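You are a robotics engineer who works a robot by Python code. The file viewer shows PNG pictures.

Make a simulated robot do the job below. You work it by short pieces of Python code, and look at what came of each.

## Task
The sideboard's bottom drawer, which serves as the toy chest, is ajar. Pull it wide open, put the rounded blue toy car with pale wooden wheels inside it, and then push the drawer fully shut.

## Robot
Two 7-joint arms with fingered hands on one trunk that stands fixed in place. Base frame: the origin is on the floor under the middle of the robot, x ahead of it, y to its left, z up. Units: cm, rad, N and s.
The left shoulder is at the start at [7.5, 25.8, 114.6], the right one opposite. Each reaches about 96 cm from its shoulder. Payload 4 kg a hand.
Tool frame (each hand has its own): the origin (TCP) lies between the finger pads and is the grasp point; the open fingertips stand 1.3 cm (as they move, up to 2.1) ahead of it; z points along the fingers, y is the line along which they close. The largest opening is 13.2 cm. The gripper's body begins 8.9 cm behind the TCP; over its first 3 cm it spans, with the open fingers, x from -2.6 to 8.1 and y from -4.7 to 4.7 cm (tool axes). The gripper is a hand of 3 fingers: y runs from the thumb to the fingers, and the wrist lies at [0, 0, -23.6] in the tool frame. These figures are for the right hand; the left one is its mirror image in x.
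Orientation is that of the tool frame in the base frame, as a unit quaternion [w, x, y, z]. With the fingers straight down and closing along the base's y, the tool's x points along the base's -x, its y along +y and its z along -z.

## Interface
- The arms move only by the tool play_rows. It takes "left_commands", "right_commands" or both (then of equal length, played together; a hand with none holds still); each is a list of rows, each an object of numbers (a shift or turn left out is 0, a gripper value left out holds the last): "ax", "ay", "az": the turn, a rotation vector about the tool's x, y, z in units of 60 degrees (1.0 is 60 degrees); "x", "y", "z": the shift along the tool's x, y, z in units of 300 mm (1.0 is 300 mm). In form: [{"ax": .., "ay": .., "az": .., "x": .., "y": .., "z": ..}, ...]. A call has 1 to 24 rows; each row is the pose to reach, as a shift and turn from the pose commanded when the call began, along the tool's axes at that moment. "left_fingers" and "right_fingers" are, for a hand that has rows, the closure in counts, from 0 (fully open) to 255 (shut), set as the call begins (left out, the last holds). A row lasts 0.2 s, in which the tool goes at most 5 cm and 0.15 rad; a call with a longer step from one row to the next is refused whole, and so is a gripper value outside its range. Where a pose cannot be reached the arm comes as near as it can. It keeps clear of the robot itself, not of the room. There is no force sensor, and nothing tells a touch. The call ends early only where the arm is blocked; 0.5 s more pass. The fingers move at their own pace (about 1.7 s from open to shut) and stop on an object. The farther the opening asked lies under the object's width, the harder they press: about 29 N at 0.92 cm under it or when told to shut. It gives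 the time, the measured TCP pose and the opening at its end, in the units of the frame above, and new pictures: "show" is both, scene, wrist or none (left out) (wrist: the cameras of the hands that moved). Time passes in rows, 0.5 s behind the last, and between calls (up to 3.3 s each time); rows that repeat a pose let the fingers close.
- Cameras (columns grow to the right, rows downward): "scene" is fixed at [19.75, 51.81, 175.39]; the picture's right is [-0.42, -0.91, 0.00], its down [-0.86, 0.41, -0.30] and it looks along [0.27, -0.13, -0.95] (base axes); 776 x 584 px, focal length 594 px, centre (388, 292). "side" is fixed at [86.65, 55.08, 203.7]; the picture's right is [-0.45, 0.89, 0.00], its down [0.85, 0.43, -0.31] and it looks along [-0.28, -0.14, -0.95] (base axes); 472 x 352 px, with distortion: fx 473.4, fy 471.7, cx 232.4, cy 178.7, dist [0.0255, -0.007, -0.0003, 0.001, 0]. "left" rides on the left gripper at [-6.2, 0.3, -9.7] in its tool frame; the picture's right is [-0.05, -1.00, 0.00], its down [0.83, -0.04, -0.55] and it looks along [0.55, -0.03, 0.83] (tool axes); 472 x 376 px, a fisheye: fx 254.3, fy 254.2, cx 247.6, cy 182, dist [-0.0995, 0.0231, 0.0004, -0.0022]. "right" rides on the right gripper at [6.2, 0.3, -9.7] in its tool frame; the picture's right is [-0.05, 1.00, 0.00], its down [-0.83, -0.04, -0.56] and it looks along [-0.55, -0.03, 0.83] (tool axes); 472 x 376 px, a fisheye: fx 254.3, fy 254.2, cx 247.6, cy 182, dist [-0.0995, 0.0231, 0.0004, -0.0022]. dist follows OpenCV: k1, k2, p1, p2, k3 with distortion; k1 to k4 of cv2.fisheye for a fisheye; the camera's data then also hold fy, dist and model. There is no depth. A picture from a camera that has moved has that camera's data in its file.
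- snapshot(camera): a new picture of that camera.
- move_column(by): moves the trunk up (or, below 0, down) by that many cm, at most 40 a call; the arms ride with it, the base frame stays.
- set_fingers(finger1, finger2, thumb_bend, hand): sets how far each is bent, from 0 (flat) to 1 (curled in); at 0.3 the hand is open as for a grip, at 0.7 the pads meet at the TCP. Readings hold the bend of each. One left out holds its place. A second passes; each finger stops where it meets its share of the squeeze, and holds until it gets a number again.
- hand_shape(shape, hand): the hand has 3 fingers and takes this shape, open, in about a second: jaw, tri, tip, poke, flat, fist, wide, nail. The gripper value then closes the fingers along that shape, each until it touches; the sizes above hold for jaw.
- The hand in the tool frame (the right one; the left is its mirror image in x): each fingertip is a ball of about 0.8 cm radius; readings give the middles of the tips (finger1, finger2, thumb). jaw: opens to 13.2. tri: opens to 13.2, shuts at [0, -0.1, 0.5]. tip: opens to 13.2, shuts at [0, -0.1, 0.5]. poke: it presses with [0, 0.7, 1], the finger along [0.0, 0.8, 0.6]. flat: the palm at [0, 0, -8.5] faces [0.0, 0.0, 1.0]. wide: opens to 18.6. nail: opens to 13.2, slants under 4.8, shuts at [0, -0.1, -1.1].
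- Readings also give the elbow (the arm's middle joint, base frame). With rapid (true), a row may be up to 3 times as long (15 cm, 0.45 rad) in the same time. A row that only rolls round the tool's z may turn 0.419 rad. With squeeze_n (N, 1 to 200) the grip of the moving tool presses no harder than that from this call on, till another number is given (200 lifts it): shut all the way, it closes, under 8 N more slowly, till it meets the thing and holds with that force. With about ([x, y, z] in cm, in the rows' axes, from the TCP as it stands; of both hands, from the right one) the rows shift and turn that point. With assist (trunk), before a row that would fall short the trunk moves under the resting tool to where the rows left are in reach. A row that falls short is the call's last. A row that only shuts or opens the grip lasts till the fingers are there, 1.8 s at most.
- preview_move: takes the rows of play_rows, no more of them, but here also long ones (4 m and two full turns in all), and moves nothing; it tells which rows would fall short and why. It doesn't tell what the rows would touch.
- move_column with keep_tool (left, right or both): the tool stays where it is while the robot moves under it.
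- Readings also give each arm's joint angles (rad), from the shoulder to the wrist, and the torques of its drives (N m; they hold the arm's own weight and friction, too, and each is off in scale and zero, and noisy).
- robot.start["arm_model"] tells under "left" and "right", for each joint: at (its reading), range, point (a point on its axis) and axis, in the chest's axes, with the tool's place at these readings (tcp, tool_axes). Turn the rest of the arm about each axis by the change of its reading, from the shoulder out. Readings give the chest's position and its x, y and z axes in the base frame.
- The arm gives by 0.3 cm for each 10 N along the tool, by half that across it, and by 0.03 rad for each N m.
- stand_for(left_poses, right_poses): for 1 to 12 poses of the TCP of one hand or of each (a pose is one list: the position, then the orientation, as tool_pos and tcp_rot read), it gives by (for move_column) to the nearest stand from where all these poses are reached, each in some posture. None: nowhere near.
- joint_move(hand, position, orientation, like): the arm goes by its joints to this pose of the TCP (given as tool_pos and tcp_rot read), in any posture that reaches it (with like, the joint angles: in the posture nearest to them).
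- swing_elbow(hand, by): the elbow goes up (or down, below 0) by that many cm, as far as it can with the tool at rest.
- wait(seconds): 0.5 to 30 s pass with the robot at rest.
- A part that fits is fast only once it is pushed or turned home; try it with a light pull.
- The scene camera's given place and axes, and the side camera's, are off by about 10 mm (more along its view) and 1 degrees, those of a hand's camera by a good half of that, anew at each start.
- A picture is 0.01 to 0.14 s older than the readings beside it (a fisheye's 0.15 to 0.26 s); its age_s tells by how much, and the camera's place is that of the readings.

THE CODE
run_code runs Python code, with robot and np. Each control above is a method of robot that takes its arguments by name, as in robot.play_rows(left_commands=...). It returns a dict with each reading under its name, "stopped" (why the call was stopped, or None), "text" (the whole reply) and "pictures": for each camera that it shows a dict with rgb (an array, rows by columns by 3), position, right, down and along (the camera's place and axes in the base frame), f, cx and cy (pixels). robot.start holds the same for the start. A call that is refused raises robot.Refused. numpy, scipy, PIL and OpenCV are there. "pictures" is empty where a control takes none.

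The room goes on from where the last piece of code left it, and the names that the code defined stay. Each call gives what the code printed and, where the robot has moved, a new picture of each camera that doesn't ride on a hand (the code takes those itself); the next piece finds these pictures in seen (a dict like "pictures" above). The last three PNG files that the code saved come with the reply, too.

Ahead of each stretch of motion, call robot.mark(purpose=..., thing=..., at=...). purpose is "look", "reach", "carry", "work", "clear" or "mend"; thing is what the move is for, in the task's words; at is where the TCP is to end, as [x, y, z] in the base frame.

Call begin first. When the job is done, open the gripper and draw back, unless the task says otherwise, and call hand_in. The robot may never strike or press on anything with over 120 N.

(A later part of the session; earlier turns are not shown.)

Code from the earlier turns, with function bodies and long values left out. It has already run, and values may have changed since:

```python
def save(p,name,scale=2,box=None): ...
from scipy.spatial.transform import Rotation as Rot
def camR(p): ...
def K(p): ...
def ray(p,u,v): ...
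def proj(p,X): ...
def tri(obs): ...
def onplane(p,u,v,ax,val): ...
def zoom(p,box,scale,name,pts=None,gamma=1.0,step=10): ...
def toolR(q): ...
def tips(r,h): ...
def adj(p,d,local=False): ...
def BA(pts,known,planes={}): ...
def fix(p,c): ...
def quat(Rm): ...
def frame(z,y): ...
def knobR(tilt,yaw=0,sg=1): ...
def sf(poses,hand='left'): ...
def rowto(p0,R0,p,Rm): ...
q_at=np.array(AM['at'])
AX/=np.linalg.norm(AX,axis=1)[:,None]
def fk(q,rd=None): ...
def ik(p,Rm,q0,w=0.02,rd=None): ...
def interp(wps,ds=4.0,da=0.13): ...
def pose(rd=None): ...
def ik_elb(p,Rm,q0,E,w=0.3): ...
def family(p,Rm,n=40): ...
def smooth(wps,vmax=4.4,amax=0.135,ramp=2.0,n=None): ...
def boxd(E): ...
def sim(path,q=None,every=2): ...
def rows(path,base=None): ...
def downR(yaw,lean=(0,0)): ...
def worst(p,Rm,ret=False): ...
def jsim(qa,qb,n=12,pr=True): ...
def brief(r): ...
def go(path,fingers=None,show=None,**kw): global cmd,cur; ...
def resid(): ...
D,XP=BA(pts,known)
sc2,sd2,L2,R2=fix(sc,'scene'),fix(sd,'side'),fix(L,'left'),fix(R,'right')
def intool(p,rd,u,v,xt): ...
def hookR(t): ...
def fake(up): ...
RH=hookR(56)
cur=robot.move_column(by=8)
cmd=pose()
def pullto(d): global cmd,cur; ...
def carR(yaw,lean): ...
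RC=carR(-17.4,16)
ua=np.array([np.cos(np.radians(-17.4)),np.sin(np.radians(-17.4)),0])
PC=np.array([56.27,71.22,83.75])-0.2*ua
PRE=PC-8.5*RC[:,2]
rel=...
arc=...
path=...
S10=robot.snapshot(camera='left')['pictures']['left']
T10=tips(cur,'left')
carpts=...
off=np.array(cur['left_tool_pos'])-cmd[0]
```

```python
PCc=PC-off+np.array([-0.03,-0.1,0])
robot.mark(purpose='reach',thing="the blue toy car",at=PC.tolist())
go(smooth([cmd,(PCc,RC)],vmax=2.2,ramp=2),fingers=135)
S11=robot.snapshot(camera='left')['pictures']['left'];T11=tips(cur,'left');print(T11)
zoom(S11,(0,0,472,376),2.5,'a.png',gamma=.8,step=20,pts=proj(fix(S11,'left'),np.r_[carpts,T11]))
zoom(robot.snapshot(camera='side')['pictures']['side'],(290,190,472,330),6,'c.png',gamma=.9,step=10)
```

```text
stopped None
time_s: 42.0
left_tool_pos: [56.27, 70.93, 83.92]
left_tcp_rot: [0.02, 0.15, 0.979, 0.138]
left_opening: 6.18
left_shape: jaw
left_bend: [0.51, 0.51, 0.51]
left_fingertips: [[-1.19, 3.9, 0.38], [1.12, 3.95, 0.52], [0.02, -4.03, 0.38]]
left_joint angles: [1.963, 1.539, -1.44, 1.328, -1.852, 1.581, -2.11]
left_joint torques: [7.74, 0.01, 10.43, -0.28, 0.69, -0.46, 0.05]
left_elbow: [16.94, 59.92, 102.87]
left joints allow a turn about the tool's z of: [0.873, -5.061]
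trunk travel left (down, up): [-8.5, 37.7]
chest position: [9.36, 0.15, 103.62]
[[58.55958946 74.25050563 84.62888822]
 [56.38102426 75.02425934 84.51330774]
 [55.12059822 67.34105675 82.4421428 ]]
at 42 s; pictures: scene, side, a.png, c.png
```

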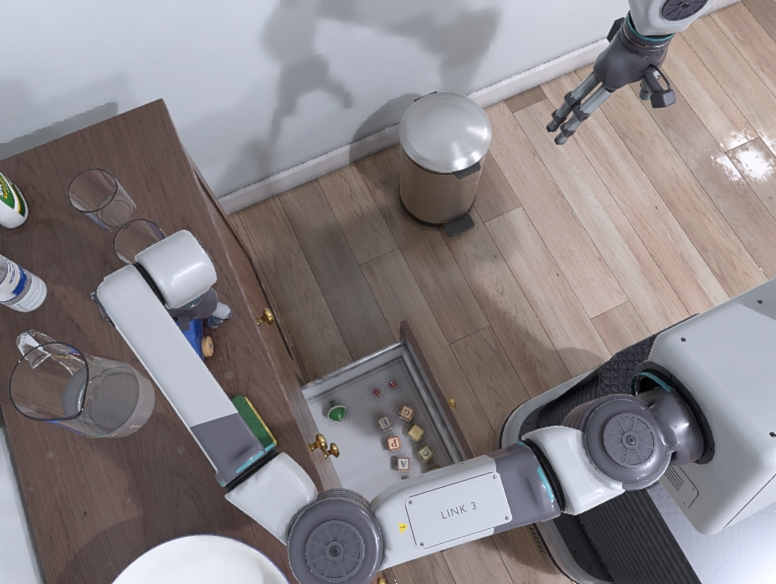

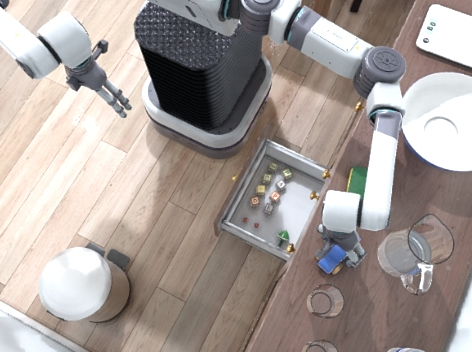

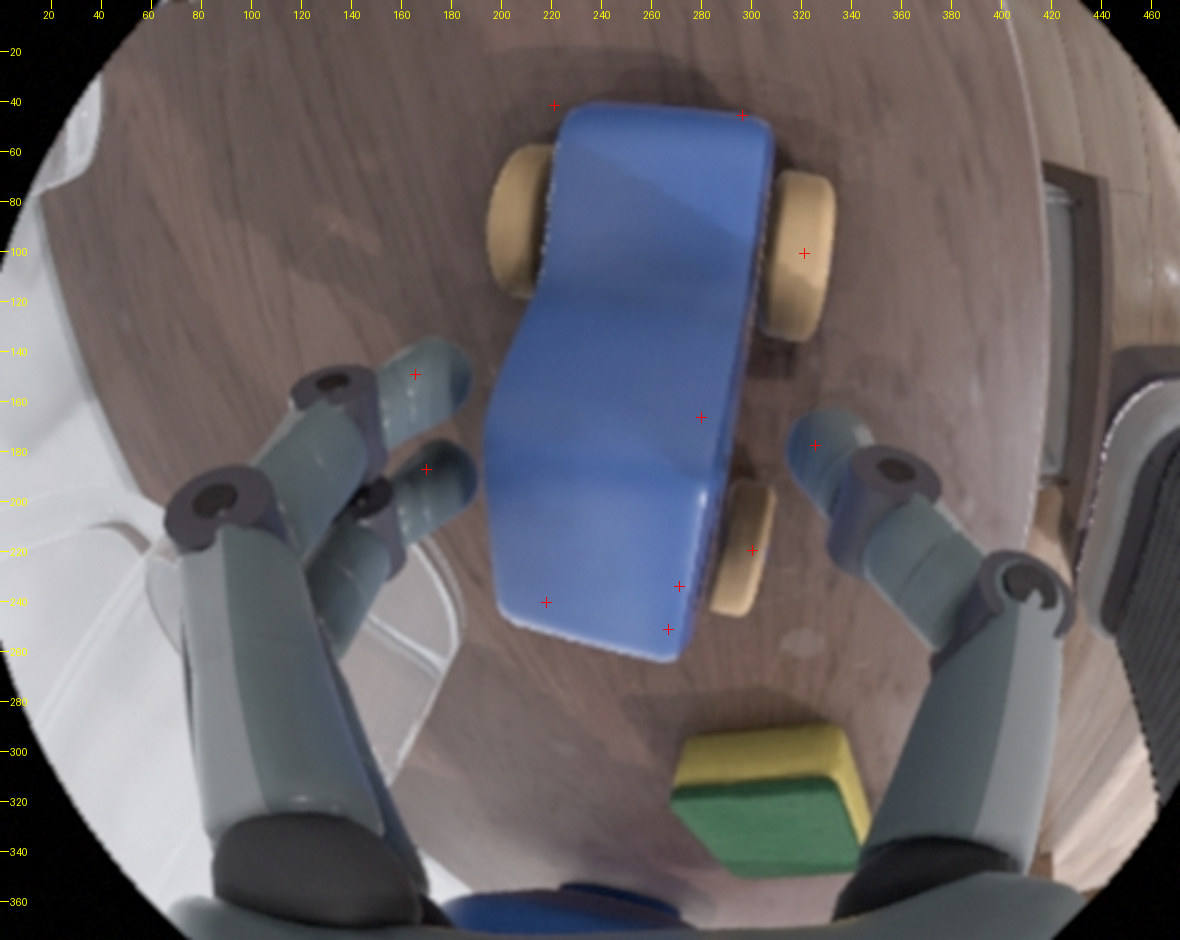

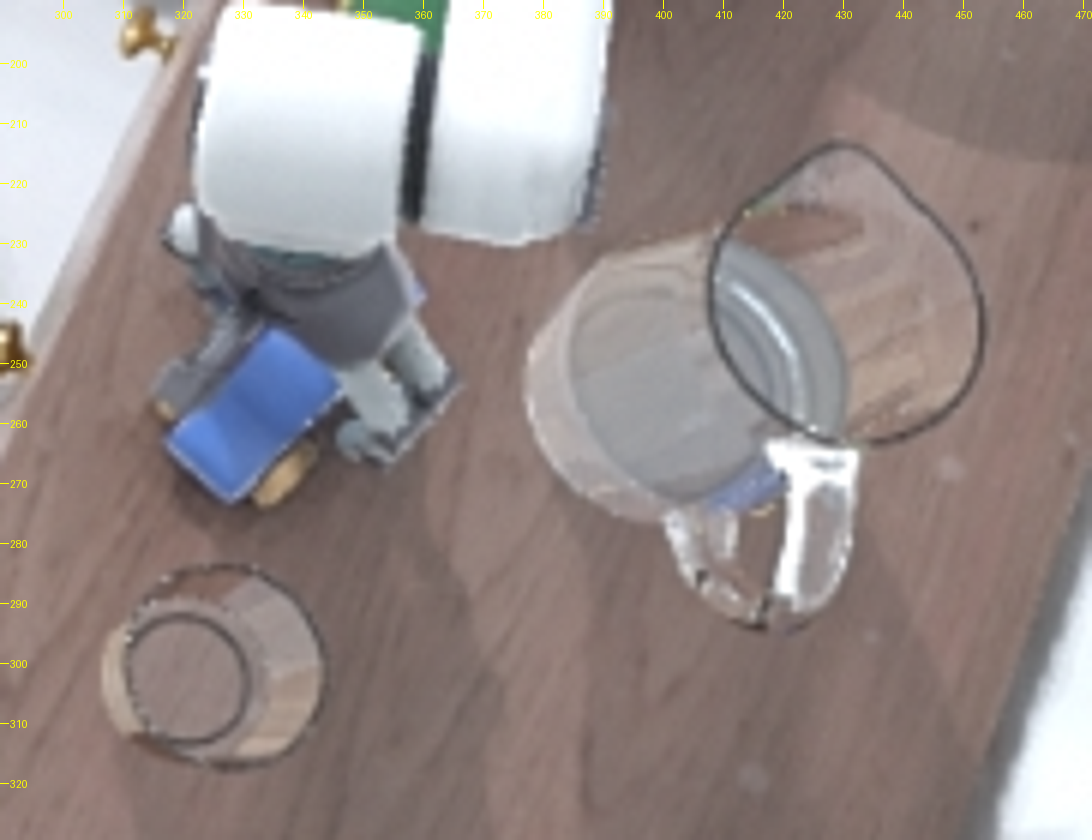

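```python
PCc2=PCc+np.array([0,0,-0.45])-0.25*ua
go([(PCc2,RC)]*5,fingers=255)
S12=robot.snapshot(camera='left')['pictures']['left'];T12=tips(cur,'left');print(T12)
zoom(S12,(0,0,472,376),2.5,'a.png',gamma=.8,step=20)
PGRIP=pose();GRIPCMD=cmd
```

```text
stopped None
time_s: 43.5
left_tool_pos: [55.99, 71.03, 83.42]
left_tcp_rot: [0.02, 0.15, 0.979, 0.137]
left_opening: 3.52
left_shape: jaw
left_bend: [0.59, 0.59, 0.6]
left_fingertips: [[-1.19, 2.65, 0.43], [1.15, 2.66, 0.48], [-0.02, -2.65, 0.39]]
left_joint angles: [1.957, 1.548, -1.443, 1.335, -1.848, 1.571, -2.108]
left_joint torques: [7.56, 0.15, 10.1, -0.11, 0.65, -0.43, 0.06]
left_elbow: [16.12, 59.4, 102.95]
left joints allow a turn about the tool's z of: [0.873, -5.061]
trunk travel left (down, up): [-8.5, 37.7]
chest position: [9.36, 0.15, 103.62]
[[57.92371099 73.21806669 83.73084715]
 [55.69776565 73.94035646 83.6900451 ]
 [55.27668306 68.69498339 82.31823941]]
at 43 s; pictures: scene, side, a.png
```

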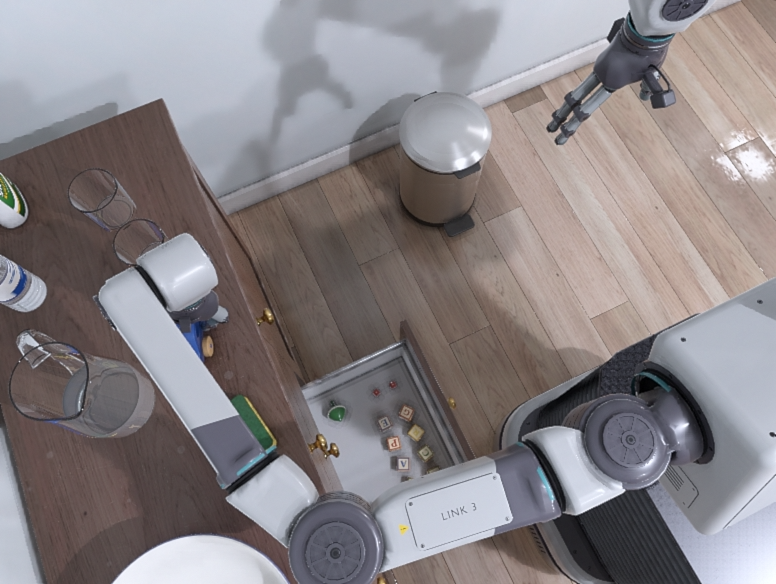

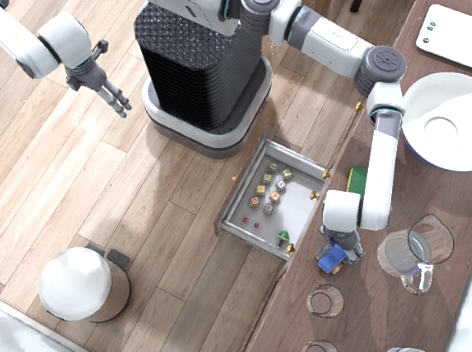

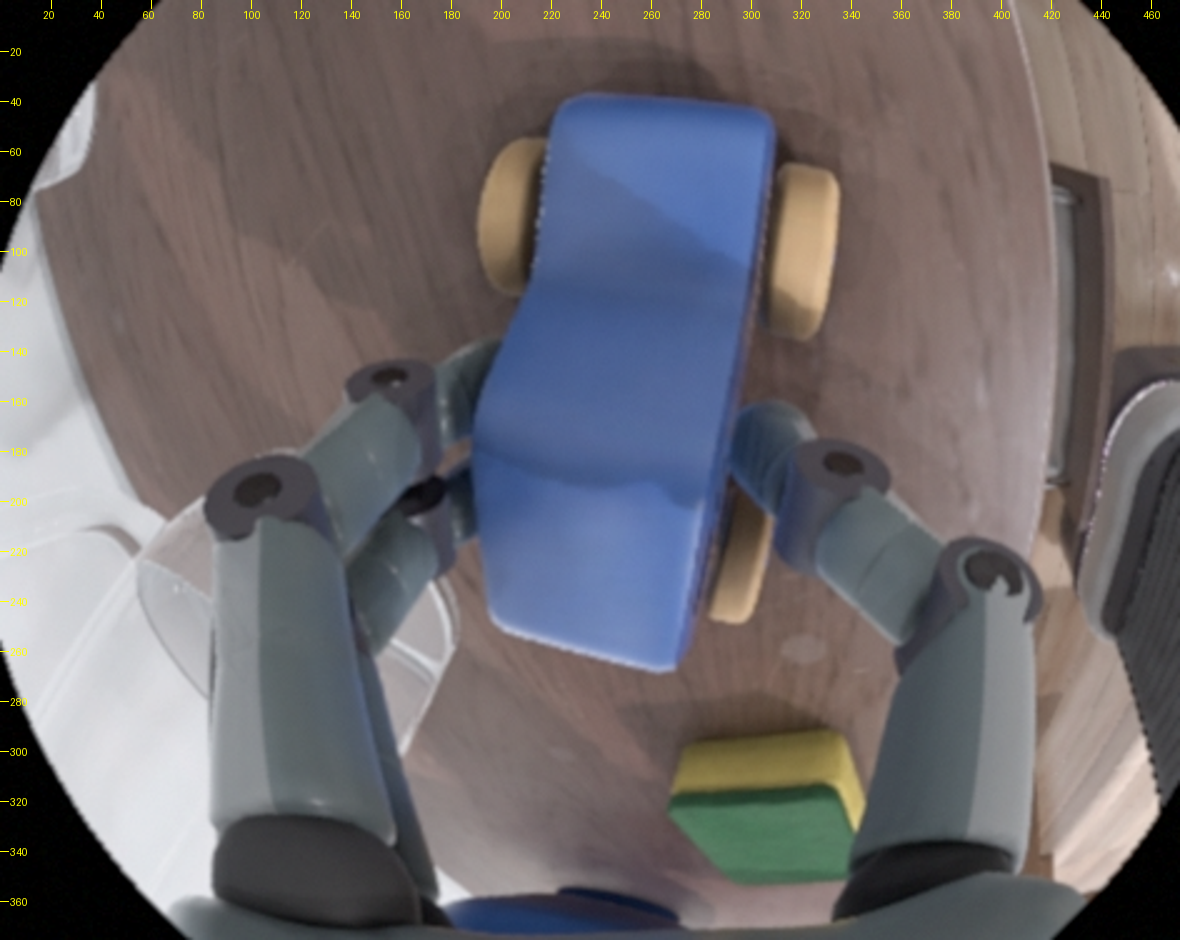

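```python
robot.mark(purpose='carry',thing="the blue toy car",at=[25,56,14.5])
go(smooth([cmd,(PCc2+np.array([0,-0.7,5.5]),RC)],vmax=2.2,ramp=2))
S13=robot.snapshot(camera='left')['pictures']['left']
zoom(S13,(0,0,472,376),2.5,'a.png',gamma=.8,step=20)
```

```text
stopped None
time_s: 44.8
left_tool_pos: [55.96, 70.28, 88.78]
left_tcp_rot: [0.021, 0.149, 0.979, 0.138]
left_opening: 3.53
left_shape: jaw
left_bend: [0.6, 0.6, 0.6]
left_fingertips: [[-1.25, 2.53, 0.55], [1.18, 2.53, 0.45], [-0.03, -2.55, 0.36]]
left_joint angles: [2.011, 1.525, -1.358, 1.33, -1.885, 1.707, -2.131]
left_joint torques: [8.26, -0.54, 10.57, 0.75, 0.53, -0.37, 0.04]
left_elbow: [17.06, 59.53, 103.41]
left joints allow a turn about the tool's z of: [0.873, -5.061]
trunk travel left (down, up): [-8.5, 37.7]
chest position: [9.38, 0.16, 103.62]
at 45 s; pictures: scene, side, a.png
```

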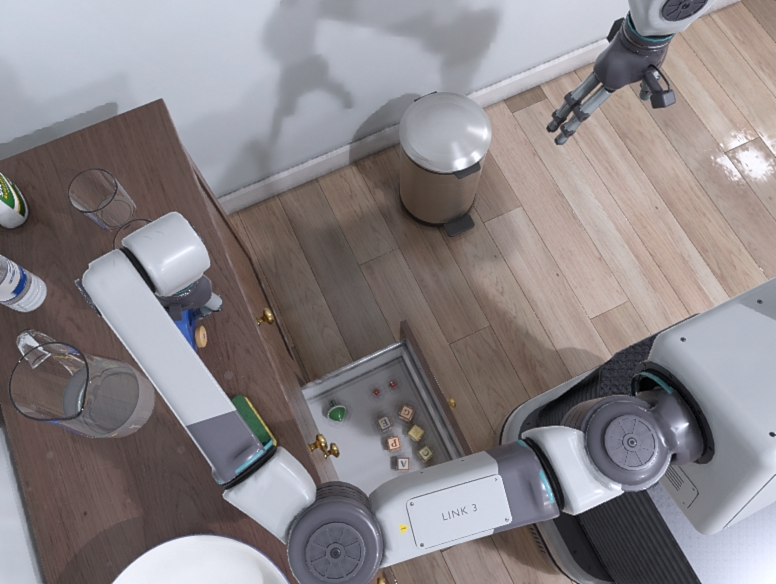

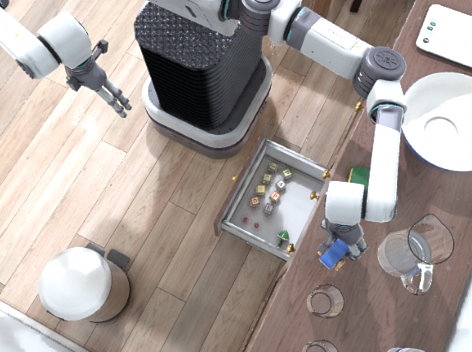

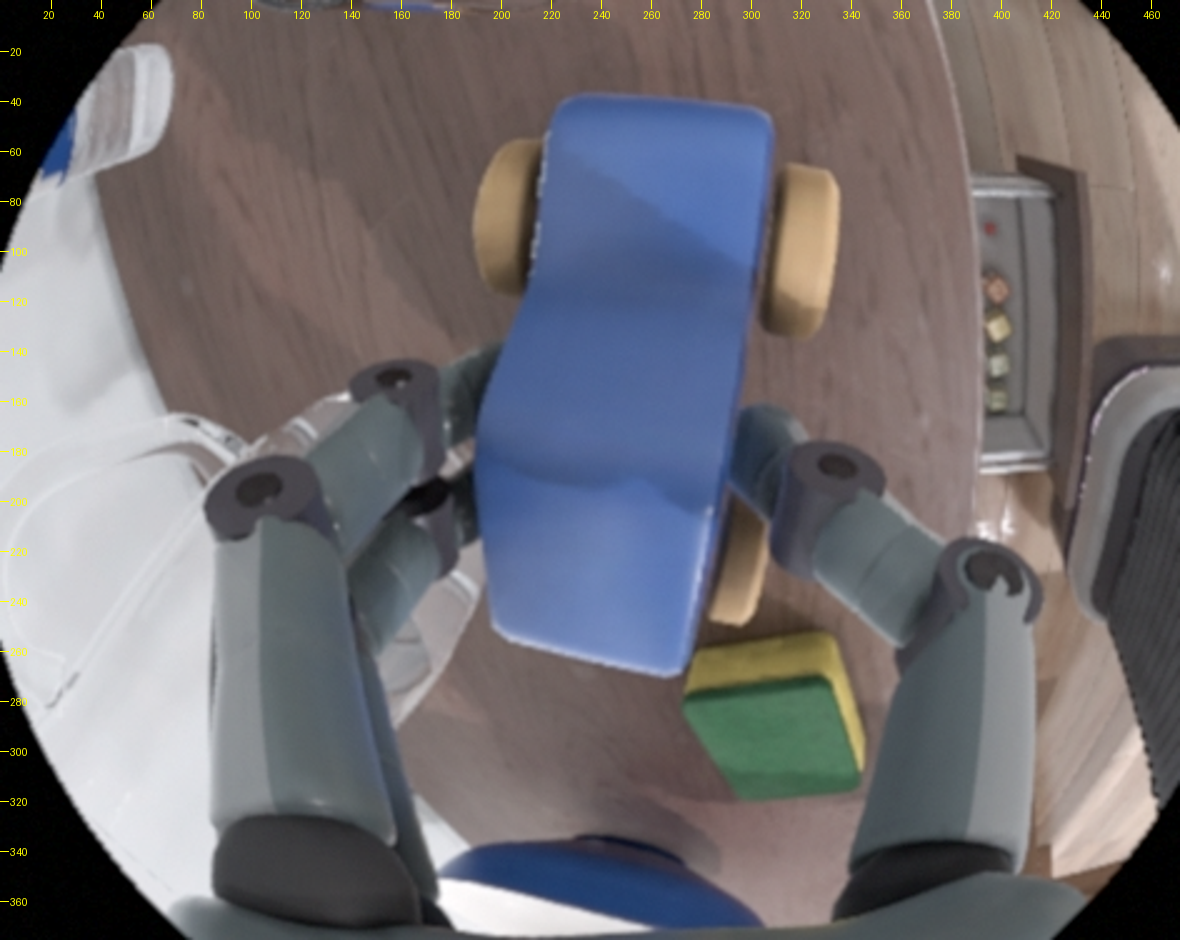

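```python
RP=carR(0,16)
PP=np.array([25.,56,14.3])
carry=smooth([cmd,([54.5,55,87.5],carR(-15,17)),([51,44,68],carR(-9,20)),([43,43,42],carR(-3,19)),([28,51,27],RP)],vmax=4.7,ramp=2)
print(len(carry))
down=interp([carry[-1],([25,55.5,20],RP),(PP,RP)],ds=3)
sim(carry+down,every=2)
print(robot.preview_move(left_commands=rows(carry[:24]))['text'])
print(robot.preview_move(left_commands=rows(carry[1::2]+[carry[-1]]+down))['text'])
print(np.round([p for p,_ in carry],1))
```

```text
21
0 [56.1 69.  88.7] q [ 2.    1.51 -1.37  1.34 -1.88  1.7  -2.1 ] e0.00 elb [ 18.  59. 103.] wr [ 54.  63. 111.] clear 24.0 worst 11.8
2 [55.3 60.8 88.9] q [ 2.    1.52 -1.37  1.58 -1.85  1.77 -1.86] e0.00 elb [ 17.  60. 103.] wr [ 53.  54. 112.] clear 24.0 worst 12.4
4 [54.  52.3 85.7] q [ 1.96  1.51 -1.4   1.8  -1.83  1.77 -1.57] e0.00 elb [ 18.  59. 103.] wr [ 52.  45. 108.] clear 23.7 worst 11.9
6 [52.6 47.1 78. ] q [ 1.86  1.47 -1.49  1.94 -1.89  1.66 -1.32] e0.00 elb [ 19.  59. 102.] wr [ 51.  40. 100.] clear 22.8 worst 9.3
8 [51.2 44.3 69.2] q [ 1.73  1.4  -1.59  1.97 -2.    1.53 -1.12] e0.00 elb [ 21.  59. 101.] wr [50. 36. 91.] clear 21.3 worst 8.8
10 [49.6 42.5 60.1] q [ 1.6   1.31 -1.68  1.92 -2.12  1.4  -0.95] e0.00 elb [24. 58. 98.] wr [49. 34. 82.] clear 19.1 worst 8.7
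12 [47.2 41.9 51.1] q [ 1.46  1.21 -1.75  1.81 -2.21  1.25 -0.81] e0.00 elb [26. 56. 95.] wr [46. 34. 73.] clear 16.5 worst 8.7
14 [43.4 42.9 42.6] q [ 1.33  1.13 -1.8   1.68 -2.3   1.08 -0.71] e0.00 elb [26. 55. 92.] wr [43. 35. 65.] clear 14.1 worst 8.7
16 [37.8 45.5 35.5] q [ 1.19  1.1  -1.85  1.56 -2.37  0.9  -0.63] e0.00 elb [25. 55. 90.] wr [38. 38. 58.] clear 12.2 worst 8.5
18 [31.3 49.1 29.7] q [ 1.05  1.08 -1.89  1.42 -2.45  0.7  -0.54] e0.00 elb [24. 54. 87.] wr [31. 42. 52.] clear 10.7 worst 8.5
20 [28. 51. 27.] q [ 0.97  1.05 -1.9   1.33 -2.48  0.6  -0.5 ] e0.00 elb [23. 54. 86.] wr [28. 44. 50.] clear 10.1 worst 8.5
22 [26.  54.  22.3] q [ 0.89  0.94 -1.92  1.07 -2.43  0.44 -0.53] e0.00 elb [23. 51. 82.] wr [26. 47. 45.] clear 10.6 worst 9.7
24 [25.  55.8 17.2] q [ 0.77  0.74 -1.96  0.66 -2.08  0.24 -0.81] e0.01 elb [22. 47. 77.] wr [25. 49. 40.] clear 14.9 worst 14.2
25 [25.  56.  14.3] q [ 0.55  0.6  -1.57  0.32 -1.6   0.18 -1.59] e0.04 elb [18. 42. 73.] wr [25. 49. 37.] clear 19.1 worst 19.3
every row is in reach
left fingertips at the last pose, as now bent (base frame): [[29.0, 53.6, 27.4], [26.6, 53.6, 27.4], [27.8, 48.8, 26.2]]
every row is in reach
left fingertips at the last pose, as now bent (base frame): [[26.0, 58.6, 14.7], [23.6, 58.6, 14.7], [24.8, 53.8, 13.5]]
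[[56.1 69.  88.7]
 [55.8 65.5 88.9]
 [55.3 60.8 88.9]
 [54.7 56.3 88. ]
 [54.  52.3 85.7]
 [53.3 49.3 82.1]
 [52.6 47.1 78. ]
 [51.9 45.5 73.7]
 [51.2 44.3 69.2]
 [50.4 43.3 64.7]
 [49.6 42.5 60.1]
 [48.5 42.1 55.6]
 [47.2 41.9 51.1]
 [45.5 42.2 46.7]
 [43.4 42.9 42.6]
 [40.7 44.  38.8]
 [37.8 45.5 35.5]
 [34.6 47.2 32.5]
 [31.3 49.1 29.7]
 [28.8 50.5 27.7]
 [28.  51.  27. ]]
at 45 s; pictures: scene, side
```

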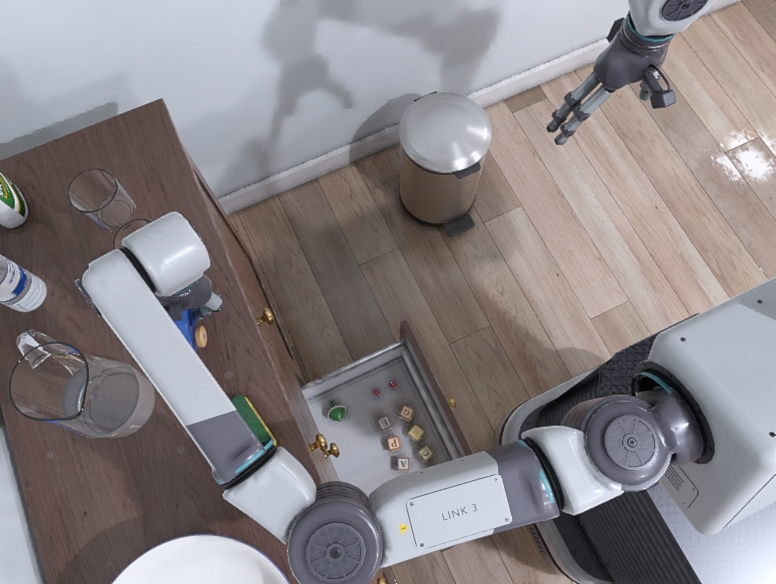

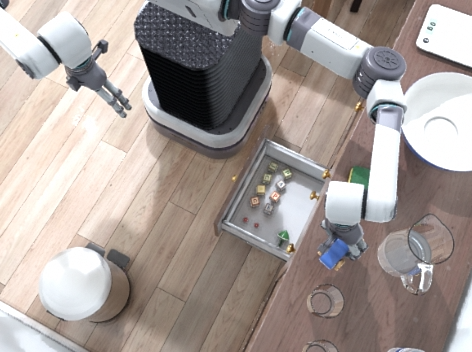

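```python
def axes(q,rd=None):
    rd=rd or cur;Rc=np.array(rd['chest axes']).T;Rr=np.eye(3);A=[]
    for i in range(7):
        A.append(Rc@Rr@AX[i]);Rr=Rr@Rot.from_rotvec(AX[i]*(q[i]-q_at[i])).as_matrix()
    return np.array(A)
q=np.array(cur['left_joint angles']);print(axes(q)[[3,4,5]].round(2))
KN=np.array([[32.1,60.2,42.7],[32.1,60.2,65.8],[58,60.2,65.5],[6.2,60.2,65.5]])
def spheres(q):
    _,Rt,J=fk(q);A=axes(q);W=J[5]
    S=[(J[3]+2*A[3],5.8),(J[3]-2*A[3],5.8),(J[4],5.5),(W,6.2),(J[6],5)]
    for t in np.linspace(0.3,1,5): S.append((J[4]+(W-J[4])*t+A[5]*(6.5*min(1,t*1.6)),4.8))
    return S
def clear(q):
    o=[]
    for c,r in spheres(q):
        d=min(np.hypot(max(61.5-c[1],0),max(c[2]-79.7,77-c[2],0)),np.hypot(max(62.6-c[1],0),max(c[2]-79.7,0)),np.linalg.norm(KN-c,axis=1).min()-1.8)
        o.append(d-r)
    return np.array(o)
def sim2(path,q=None,every=2):
    q=np.array(q if q is not None else cur['left_joint angles'])
    for i,(p,Rm) in enumerate(path):
        q,e=ik(p,Rm,q);J=fk(q)[2];c=clear(q)
        if i%every==0 or i==len(path)-1: print(i,p.round(1),'q',q.round(2),'e%.2f'%e,'elb',J[3].round(0),'wr',J[5].round(0),'a6',axes(q)[5].round(1),'clear %.1f (%d)'%(c.min(),c.argmin()))
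    return q
carry=smooth([cmd,([54.5,55,87.5],carR(-15,17)),([52,43,68],carR(-9,20)),([45,42,43],carR(-3,20)),([38.5,45.5,28],carR(-1,18)),([28,52,21.5],RP)],vmax=4.7,ramp=2)
down=interp([carry[-1],([25.5,55.5,19.5],RP),([25.5,56,14.3],RP)],ds=2)
print(len(carry));sim2(carry+down,every=1)
print(robot.preview_move(left_commands=rows(carry[:24]))['text'])
```

```text
[[ 0.29 -0.01 -0.96]
 [-0.94 -0.19 -0.28]
 [-0.26  0.94  0.23]]
23
0 [56.1 69.  88.7] q [ 2.    1.51 -1.37  1.34 -1.88  1.7  -2.1 ] e0.00 elb [ 18.  59. 103.] wr [ 54.  63. 111.] a6 [-0.2  0.9  0.2] clear 16.0 (0)
1 [55.7 65.6 88.9] q [ 2.    1.52 -1.36  1.45 -1.87  1.73 -2.  ] e0.00 elb [ 17.  60. 103.] wr [ 54.  59. 112.] a6 [-0.1  1.   0.3] clear 16.0 (0)
2 [55.2 61.1 88.9] q [ 2.    1.53 -1.37  1.58 -1.85  1.77 -1.87] e0.00 elb [ 17.  60. 103.] wr [ 53.  55. 112.] a6 [-0.   1.   0.3] clear 16.0 (0)
3 [54.7 56.6 88.1] q [ 1.99  1.52 -1.37  1.69 -1.84  1.79 -1.73] e0.00 elb [ 17.  59. 103.] wr [ 53.  50. 111.] a6 [0.1 1.  0.3] clear 15.9 (0)
4 [54.2 52.6 86. ] q [ 1.96  1.5  -1.4   1.79 -1.83  1.77 -1.59] e0.00 elb [ 18.  59. 103.] wr [ 52.  46. 109.] a6 [0.2 0.9 0.3] clear 15.7 (0)
5 [53.8 49.4 82.7] q [ 1.92  1.48 -1.43  1.87 -1.85  1.73 -1.46] e0.00 elb [ 19.  59. 103.] wr [ 52.  42. 105.] a6 [0.3 0.9 0.3] clear 15.3 (0)
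6 [53.4 46.9 78.9] q [ 1.87  1.45 -1.48  1.91 -1.88  1.68 -1.34] e0.00 elb [ 20.  59. 102.] wr [ 52.  40. 101.] a6 [0.4 0.9 0.3] clear 14.8 (0)
7 [53.  45.1 74.7] q [ 1.81  1.41 -1.52  1.94 -1.93  1.62 -1.23] e0.00 elb [ 21.  59. 101.] wr [52. 37. 97.] a6 [0.5 0.8 0.3] clear 14.2 (0)
8 [52.4 43.6 70.4] q [ 1.75  1.37 -1.57  1.95 -1.99  1.56 -1.13] e0.00 elb [ 22.  58. 101.] wr [51. 36. 93.] a6 [0.6 0.8 0.3] clear 13.4 (0)
9 [51.6 42.6 66. ] q [ 1.69  1.33 -1.61  1.94 -2.04  1.5  -1.04] e0.00 elb [23. 58. 99.] wr [50. 34. 88.] a6 [0.6 0.7 0.3] clear 12.4 (0)
10 [50.6 41.8 61.6] q [ 1.62  1.29 -1.65  1.91 -2.1   1.44 -0.96] e0.00 elb [25. 57. 98.] wr [50. 34. 84.] a6 [0.7 0.7 0.3] clear 10.9 (2)
11 [49.4 41.4 57.2] q [ 1.56  1.24 -1.69  1.88 -2.15  1.37 -0.88] e0.00 elb [25. 57. 97.] wr [49. 33. 79.] a6 [0.7 0.7 0.3] clear 9.2 (2)
12 [48.1 41.3 52.8] q [ 1.49  1.2  -1.73  1.83 -2.2   1.3  -0.82] e0.00 elb [26. 56. 95.] wr [47. 33. 75.] a6 [0.7 0.6 0.3] clear 7.7 (2)
13 [46.7 41.5 48.4] q [ 1.42  1.16 -1.76  1.76 -2.24  1.23 -0.76] e0.00 elb [27. 56. 94.] wr [46. 33. 71.] a6 [0.8 0.6 0.2] clear 6.5 (2)
14 [45.3 41.9 44.1] q [ 1.35  1.11 -1.78  1.68 -2.28  1.14 -0.72] e0.00 elb [27. 55. 92.] wr [45. 34. 66.] a6 [0.8 0.6 0.2] clear 5.6 (2)
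15 [44.  42.4 39.7] q [ 1.28  1.05 -1.8   1.58 -2.31  1.06 -0.69] e0.00 elb [28. 54. 90.] wr [44. 34. 62.] a6 [0.8 0.6 0.2] clear 5.5 (2)
16 [42.6 43.1 35.4] q [ 1.21  0.99 -1.81  1.47 -2.33  0.97 -0.67] e0.00 elb [28. 53. 88.] wr [42. 35. 58.] a6 [0.8 0.6 0.2] clear 5.4 (0)
17 [40.8 44.1 31.4] q [ 1.14  0.94 -1.82  1.35 -2.34  0.87 -0.66] e0.00 elb [28. 51. 86.] wr [41. 37. 54.] a6 [0.8 0.6 0.2] clear 5.2 (0)
18 [38.3 45.6 27.8] q [ 1.07  0.9  -1.83  1.24 -2.34  0.76 -0.65] e0.00 elb [27. 51. 84.] wr [38. 38. 50.] a6 [0.8 0.6 0.2] clear 5.4 (0)
19 [35.2 47.6 25.1] q [ 1.    0.89 -1.84  1.16 -2.36  0.66 -0.63] e0.00 elb [26. 50. 83.] wr [35. 41. 48.] a6 [0.8 0.6 0.2] clear 4.2 (2)
20 [31.6 49.7 23.1] q [ 0.94  0.89 -1.85  1.1  -2.37  0.57 -0.61] e0.00 elb [25. 50. 82.] wr [32. 43. 46.] a6 [0.8 0.5 0.2] clear 3.3 (2)
21 [28.9 51.4 21.9] q [ 0.89  0.89 -1.86  1.05 -2.39  0.5  -0.6 ] e0.00 elb [24. 50. 81.] wr [29. 45. 45.] a6 [0.8 0.5 0.2] clear 2.9 (5)
22 [28.  52.  21.5] q [ 0.87  0.89 -1.86  1.03 -2.39  0.47 -0.59] e0.00 elb [23. 50. 81.] wr [28. 45. 44.] a6 [0.8 0.5 0.2] clear 2.8 (5)
23 [27.2 53.2 20.8] q [ 0.85  0.88 -1.87  0.98 -2.37  0.43 -0.61] e0.00 elb [23. 50. 81.] wr [27. 47. 44.] a6 [0.8 0.5 0.2] clear 2.7 (5)
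24 [26.3 54.3 20.2] q [ 0.83  0.87 -1.88  0.92 -2.34  0.38 -0.63] e0.00 elb [23. 50. 80.] wr [26. 48. 43.] a6 [0.8 0.6 0.2] clear 2.2 (9)
25 [25.5 55.5 19.5] q [ 0.81  0.85 -1.89  0.86 -2.29  0.33 -0.67] e0.00 elb [22. 49. 80.] wr [26. 49. 42.] a6 [0.8 0.6 0.2] clear 0.9 (9)
26 [25.5 55.7 17.8] q [ 0.77  0.77 -1.9   0.71 -2.14  0.27 -0.8 ] e0.00 elb [22. 47. 78.] wr [25. 49. 40.] a6 [0.7 0.7 0.2] clear 0.4 (9)
27 [25.5 55.8 16. ] q [ 0.69  0.7  -1.84  0.54 -1.89  0.21 -1.09] e0.01 elb [21. 45. 76.] wr [25. 49. 39.] a6 [0.5 0.9 0.2] clear 0.2 (8)
28 [25.5 56.  14.3] q [ 0.55  0.59 -1.56  0.31 -1.56  0.19 -1.64] e0.02 elb [18. 42. 73.] wr [25. 49. 37.] a6 [-0.1  1.   0.3] clear 2.1 (9)
every row is in reach
left fingertips at the last pose, as now bent (base frame): [[29.0, 54.6, 21.9], [26.6, 54.6, 21.9], [27.8, 49.8, 20.7]]
at 45 s; pictures: scene, side
```

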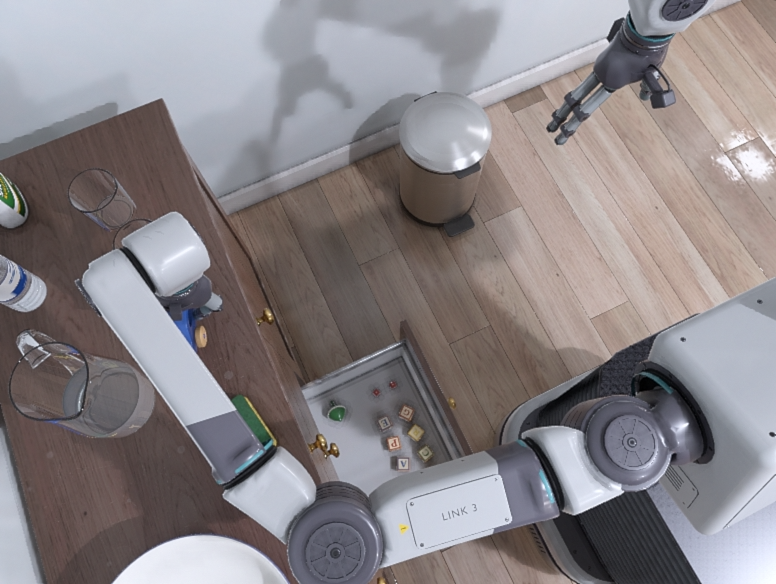

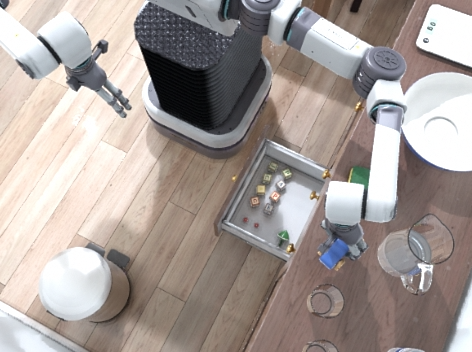

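```python
for uv in [(360,522),(400,503),(450,484)]: print('floor edge',onplane(sc2,*uv,2,10.5))
for uv in [(275,158),(300,171),(320,182)]: print('floor edge sd',onplane(sd2,*uv,2,10.5))
print('rim corner',tri([(sc2,463,481),(sd2,267,141)]))
RP=carR(0,20)
carry=smooth([cmd,([54.5,55,87.5],carR(-15,17)),([52,43,68],carR(-9,20)),([45,42,43],carR(-3,20)),([37.5,45,27.5],carR(-1,20)),([26,51,21],RP)],vmax=4.75,ramp=2)
down=interp([carry[-1],([23.5,55,19],RP),([23.2,55.4,14.3],RP)],ds=2)
print(len(carry));sim2(carry+down,every=1)
print(robot.preview_move(left_commands=rows(carry[:24]))['text'])
print(robot.preview_move(left_commands=rows(carry[1::2]+[carry[-1]]+down))['text'])
```

```text
floor edge [15.6  63.45 10.5 ]
floor edge [15.36 52.06 10.5 ]
floor edge [14.  38.1 10.5]
floor edge sd [13.26 39.99 10.5 ]
floor edge sd [13.78 52.2  10.5 ]
floor edge sd [14.44 61.92 10.5 ]
rim corner (array([13.77, 35.64, 25.52]), [0.56, 0.56])
23
0 [56.1 69.  88.7] q [ 2.    1.51 -1.37  1.34 -1.88  1.7  -2.1 ] e0.00 elb [ 18.  59. 103.] wr [ 54.  63. 111.] a6 [-0.2  0.9  0.2] clear 16.0 (0)
1 [55.7 65.5 88.9] q [ 2.    1.52 -1.36  1.45 -1.87  1.73 -2.  ] e0.00 elb [ 17.  60. 103.] wr [ 54.  59. 112.] a6 [-0.1  1.   0.3] clear 16.0 (0)
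2 [55.2 60.9 88.9] q [ 2.    1.53 -1.37  1.58 -1.85  1.77 -1.86] e0.00 elb [ 17.  60. 103.] wr [ 53.  54. 112.] a6 [-0.   1.   0.3] clear 16.0 (0)
3 [54.7 56.4 88.1] q [ 1.99  1.52 -1.38  1.7  -1.84  1.79 -1.72] e0.00 elb [ 17.  59. 103.] wr [ 53.  50. 111.] a6 [0.1 1.  0.3] clear 15.9 (0)
4 [54.2 52.4 85.8] q [ 1.96  1.5  -1.4   1.8  -1.83  1.77 -1.58] e0.00 elb [ 18.  59. 103.] wr [ 52.  46. 108.] a6 [0.2 0.9 0.3] clear 15.7 (0)
5 [53.8 49.2 82.5] q [ 1.92  1.48 -1.44  1.87 -1.85  1.73 -1.45] e0.00 elb [ 19.  59. 103.] wr [ 52.  42. 105.] a6 [0.3 0.9 0.3] clear 15.3 (0)
6 [53.4 46.8 78.6] q [ 1.86  1.45 -1.48  1.92 -1.89  1.68 -1.33] e0.00 elb [ 20.  59. 102.] wr [ 52.  39. 101.] a6 [0.4 0.8 0.3] clear 14.8 (0)
7 [52.9 44.9 74.3] q [ 1.8   1.41 -1.53  1.94 -1.94  1.62 -1.22] e0.00 elb [ 21.  59. 101.] wr [51. 37. 97.] a6 [0.5 0.8 0.3] clear 14.1 (0)
8 [52.3 43.5 69.9] q [ 1.74  1.37 -1.57  1.95 -1.99  1.56 -1.12] e0.00 elb [ 22.  58. 100.] wr [51. 36. 92.] a6 [0.6 0.8 0.3] clear 13.3 (0)
9 [51.5 42.5 65.5] q [ 1.68  1.32 -1.62  1.93 -2.05  1.49 -1.03] e0.00 elb [24. 58. 99.] wr [50. 34. 88.] a6 [0.6 0.7 0.3] clear 12.3 (0)
10 [50.5 41.8 61. ] q [ 1.61  1.28 -1.66  1.91 -2.1   1.43 -0.95] e0.00 elb [25. 57. 98.] wr [50. 34. 83.] a6 [0.7 0.7 0.3] clear 10.7 (2)
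11 [49.3 41.5 56.5] q [ 1.55  1.24 -1.7   1.87 -2.15  1.36 -0.88] e0.00 elb [25. 57. 97.] wr [48. 33. 79.] a6 [0.7 0.7 0.3] clear 9.0 (2)
12 [48.  41.4 52.1] q [ 1.48  1.2  -1.73  1.81 -2.2   1.28 -0.82] e0.00 elb [26. 56. 95.] wr [47. 33. 74.] a6 [0.7 0.6 0.3] clear 7.4 (2)
13 [46.5 41.6 47.6] q [ 1.41  1.15 -1.76  1.75 -2.25  1.21 -0.76] e0.00 elb [27. 55. 93.] wr [46. 34. 70.] a6 [0.8 0.6 0.2] clear 6.2 (2)
14 [45.1 42.  43.2] q [ 1.34  1.1  -1.79  1.66 -2.29  1.13 -0.71] e0.00 elb [27. 55. 92.] wr [45. 34. 65.] a6 [0.8 0.6 0.2] clear 5.6 (2)
15 [43.6 42.4 38.9] q [ 1.27  1.04 -1.8   1.56 -2.32  1.05 -0.67] e0.00 elb [28. 53. 90.] wr [43. 34. 61.] a6 [0.8 0.6 0.2] clear 5.7 (2)
16 [41.9 43.  34.6] q [ 1.2   0.98 -1.82  1.45 -2.35  0.97 -0.64] e0.00 elb [28. 52. 87.] wr [42. 35. 57.] a6 [0.8 0.5 0.2] clear 5.3 (0)
17 [39.8 43.9 30.5] q [ 1.12  0.92 -1.83  1.34 -2.38  0.88 -0.61] e0.00 elb [28. 51. 85.] wr [40. 36. 53.] a6 [0.8 0.5 0.2] clear 5.4 (0)
18 [37.1 45.2 27.1] q [ 1.05  0.88 -1.84  1.24 -2.41  0.8  -0.57] e0.00 elb [27. 50. 83.] wr [37. 37. 49.] a6 [0.8 0.5 0.2] clear 5.8 (0)
19 [33.6 47.  24.5] q [ 0.98  0.86 -1.85  1.17 -2.45  0.72 -0.52] e0.00 elb [26. 50. 82.] wr [34. 39. 47.] a6 [0.9 0.5 0.2] clear 4.8 (2)
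20 [29.9 48.9 22.6] q [ 0.91  0.86 -1.86  1.12 -2.5   0.65 -0.47] e0.00 elb [25. 49. 81.] wr [30. 41. 45.] a6 [0.9 0.4 0.2] clear 4.4 (2)
21 [27.  50.5 21.4] q [ 0.86  0.86 -1.86  1.09 -2.55  0.6  -0.42] e0.00 elb [24. 49. 80.] wr [27. 42. 44.] a6 [0.9 0.4 0.1] clear 4.4 (2)
22 [26. 51. 21.] q [ 0.84  0.86 -1.86  1.07 -2.56  0.58 -0.4 ] e0.00 elb [23. 49. 80.] wr [26. 43. 43.] a6 [0.9 0.4 0.1] clear 4.5 (2)
23 [25.2 52.3 20.3] q [ 0.82  0.85 -1.87  1.02 -2.56  0.54 -0.41] e0.00 elb [23. 49. 80.] wr [25. 44. 43.] a6 [0.9 0.4 0.1] clear 4.4 (2)
24 [24.3 53.7 19.7] q [ 0.8   0.84 -1.87  0.96 -2.55  0.49 -0.42] e0.00 elb [22. 49. 79.] wr [24. 46. 42.] a6 [0.9 0.4 0.1] clear 4.4 (2)
25 [23.5 55.  19. ] q [ 0.78  0.82 -1.88  0.9  -2.53  0.44 -0.43] e0.00 elb [22. 48. 79.] wr [24. 47. 41.] a6 [0.9 0.4 0.1] clear 4.5 (8)
26 [23.4 55.1 17.4] q [ 0.75  0.75 -1.88  0.78 -2.47  0.39 -0.48] e0.00 elb [22. 47. 77.] wr [23. 47. 40.] a6 [0.9 0.4 0.2] clear 3.9 (8)
27 [23.3 55.3 15.9] q [ 0.72  0.68 -1.88  0.63 -2.36  0.33 -0.57] e0.00 elb [22. 45. 76.] wr [23. 47. 38.] a6 [0.8 0.5 0.2] clear 3.4 (8)
28 [23.2 55.4 14.3] q [ 0.65  0.6  -1.83  0.43 -2.16  0.25 -0.82] e0.01 elb [20. 42. 74.] wr [23. 47. 37.] a6 [0.7 0.7 0.2] clear 2.9 (8)
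every row is in reach
left fingertips at the last pose, as now bent (base frame): [[27.0, 53.6, 21.6], [24.6, 53.6, 21.5], [25.8, 48.8, 20.0]]
every row is in reach
left fingertips at the last pose, as now bent (base frame): [[24.2, 58.0, 14.8], [21.8, 58.0, 14.8], [23.0, 53.2, 13.3]]
at 45 s; pictures: scene, side
```

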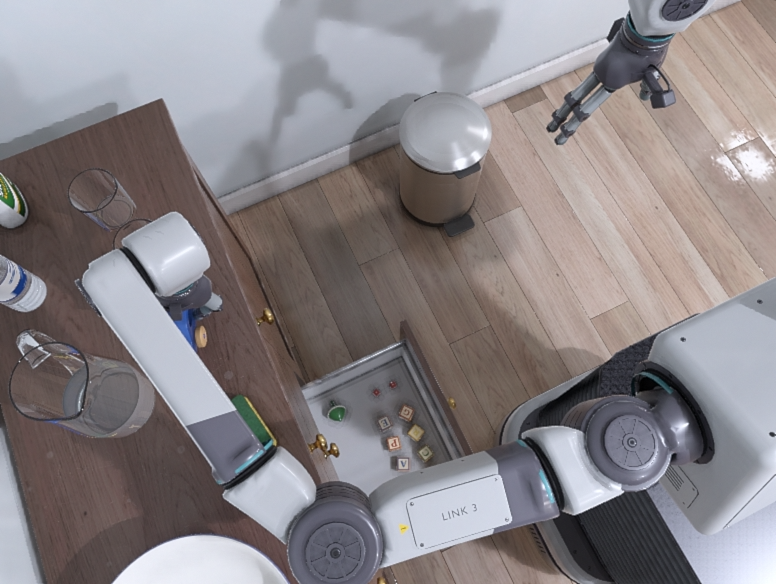

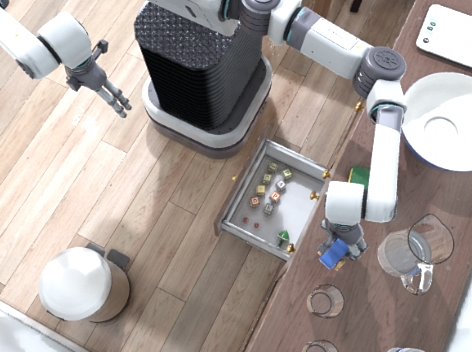

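```python
robot.mark(purpose='carry',thing="the blue toy car",at=[23.2,55.4,14.3])
go(carry)
S14=robot.snapshot(camera='left')['pictures']['left']
zoom(S14,(0,0,472,376),2.5,'a.png',gamma=.8,step=20)
print(clear(np.array(cur['left_joint angles'])).round(1))
SD14=robot.snapshot(camera='side')['pictures']['side'];SC14=robot.snapshot(camera='scene')['pictures']['scene']
zoom(SD14,(210,90,370,270),6,'c.png',gamma=.8,step=10)
```

```text
stopped None
time_s: 50.5
left_tool_pos: [25.78, 51.17, 21.22]
left_tcp_rot: [0.0, -0.003, 0.985, 0.17]
left_opening: 3.52
left_shape: jaw
left_bend: [0.6, 0.6, 0.6]
left_fingertips: [[-1.25, 2.53, 0.55], [1.18, 2.53, 0.45], [-0.03, -2.55, 0.36]]
left_joint angles: [0.873, 0.866, -1.911, 1.101, -2.573, 0.579, -0.356]
left_joint torques: [5.4, 13.43, 1.63, -0.16, 0.22, -0.11, 0.02]
left_elbow: [23.72, 49.92, 80.81]
left joints allow a turn about the tool's z of: [2.967, -4.189]
trunk travel left (down, up): [-8.5, 37.7]
chest position: [9.43, 0.2, 103.66]
[ 5.5  6.5  4.3 10.2 10.2  5.4  7.7  9.7  8.4  8.4]
at 51 s; pictures: scene, side, a.png, c.png
```

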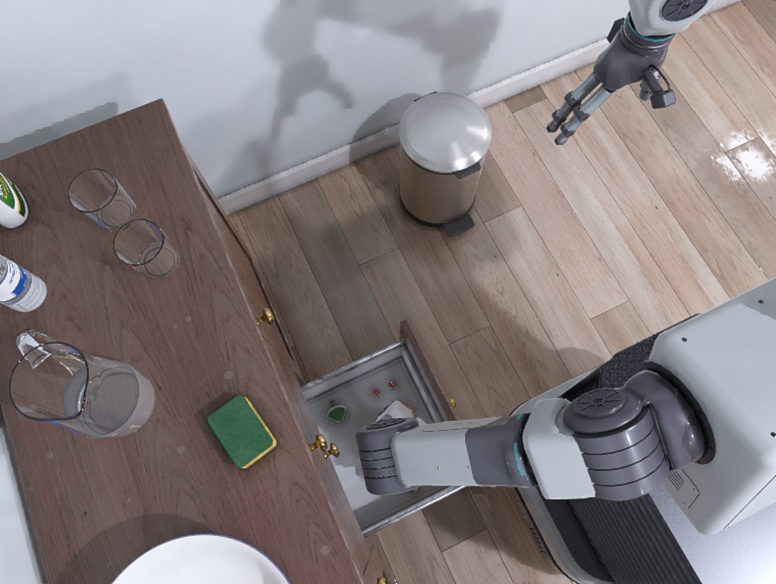

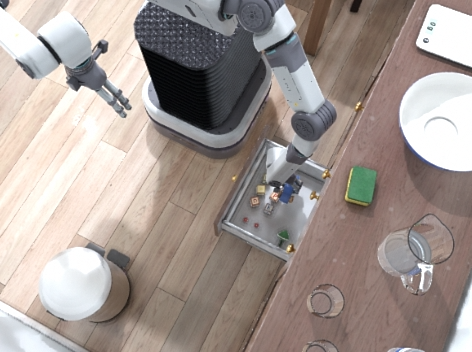

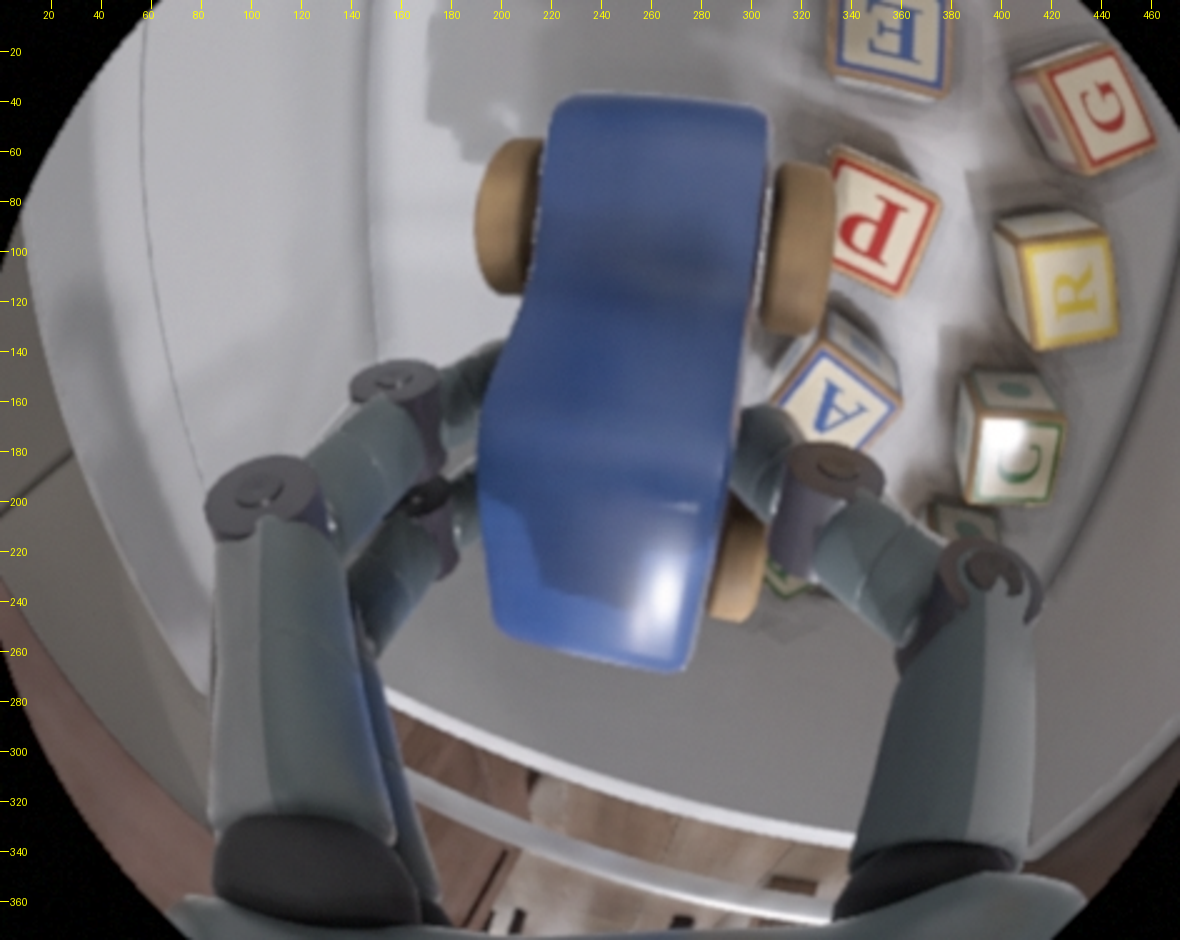

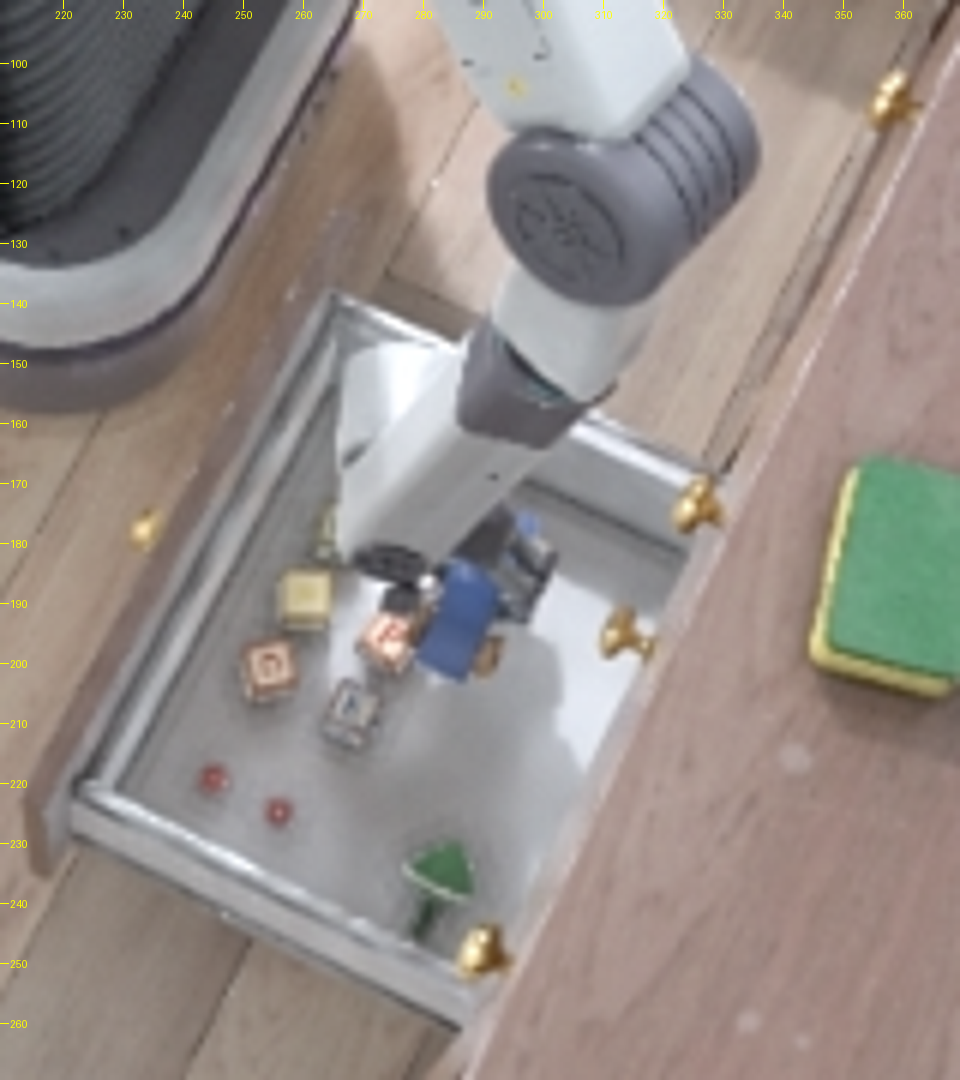

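```python
F=fix(S14,'left')
for n,a,b,c in [('G',(405.5,412.5),(254,200.5),(438,43)),('E',(384,422.5),(268,208),(356,14)),('P',(393,442.5),(274.5,195.5),(349,88)),('A',(402.5,463),(280.5,183.5),(335,161)),('R',(415.3,432),(260.3,189),(427.5,116)),('C',(424.5,452.5),(266.7,177),(405,182))]:
    print(n,tri([(sc2,*a),(sd2,*b),(F,*c)]),tri([(sc2,*a),(F,*c)]))
zoom(S14,(300,0,472,230),5,'a.png',gamma=.9,step=10)
```

```text
G (array([35.52, 40.67, 13.4 ]), [0.14, 0.12, 0.02]) (array([35.45, 40.83, 13.81]), [0.0, 0.0])
E (array([35.62, 47.09, 12.75]), [0.05, 0.05, 0.1]) (array([35.55, 47.09, 13.27]), [0.07, 0.07])
P (array([29.87, 47.16, 13.92]), [0.09, 0.12, 0.2]) (array([29.87, 47.07, 13.38]), [0.13, 0.13])
A (array([24.01, 47.11, 13.51]), [0.1, 0.26, 0.29]) (array([24.08, 47.03, 13.25]), [0.16, 0.16])
R (array([29.79, 40.67, 13.6 ]), [0.05, 0.09, 0.07]) (array([29.76, 40.68, 13.75]), [0.03, 0.03])
C (array([23.99, 40.78, 13.66]), [0.04, 0.12, 0.14]) (array([24.03, 40.75, 13.54]), [0.08, 0.08])
at 51 s; pictures: a.png
```

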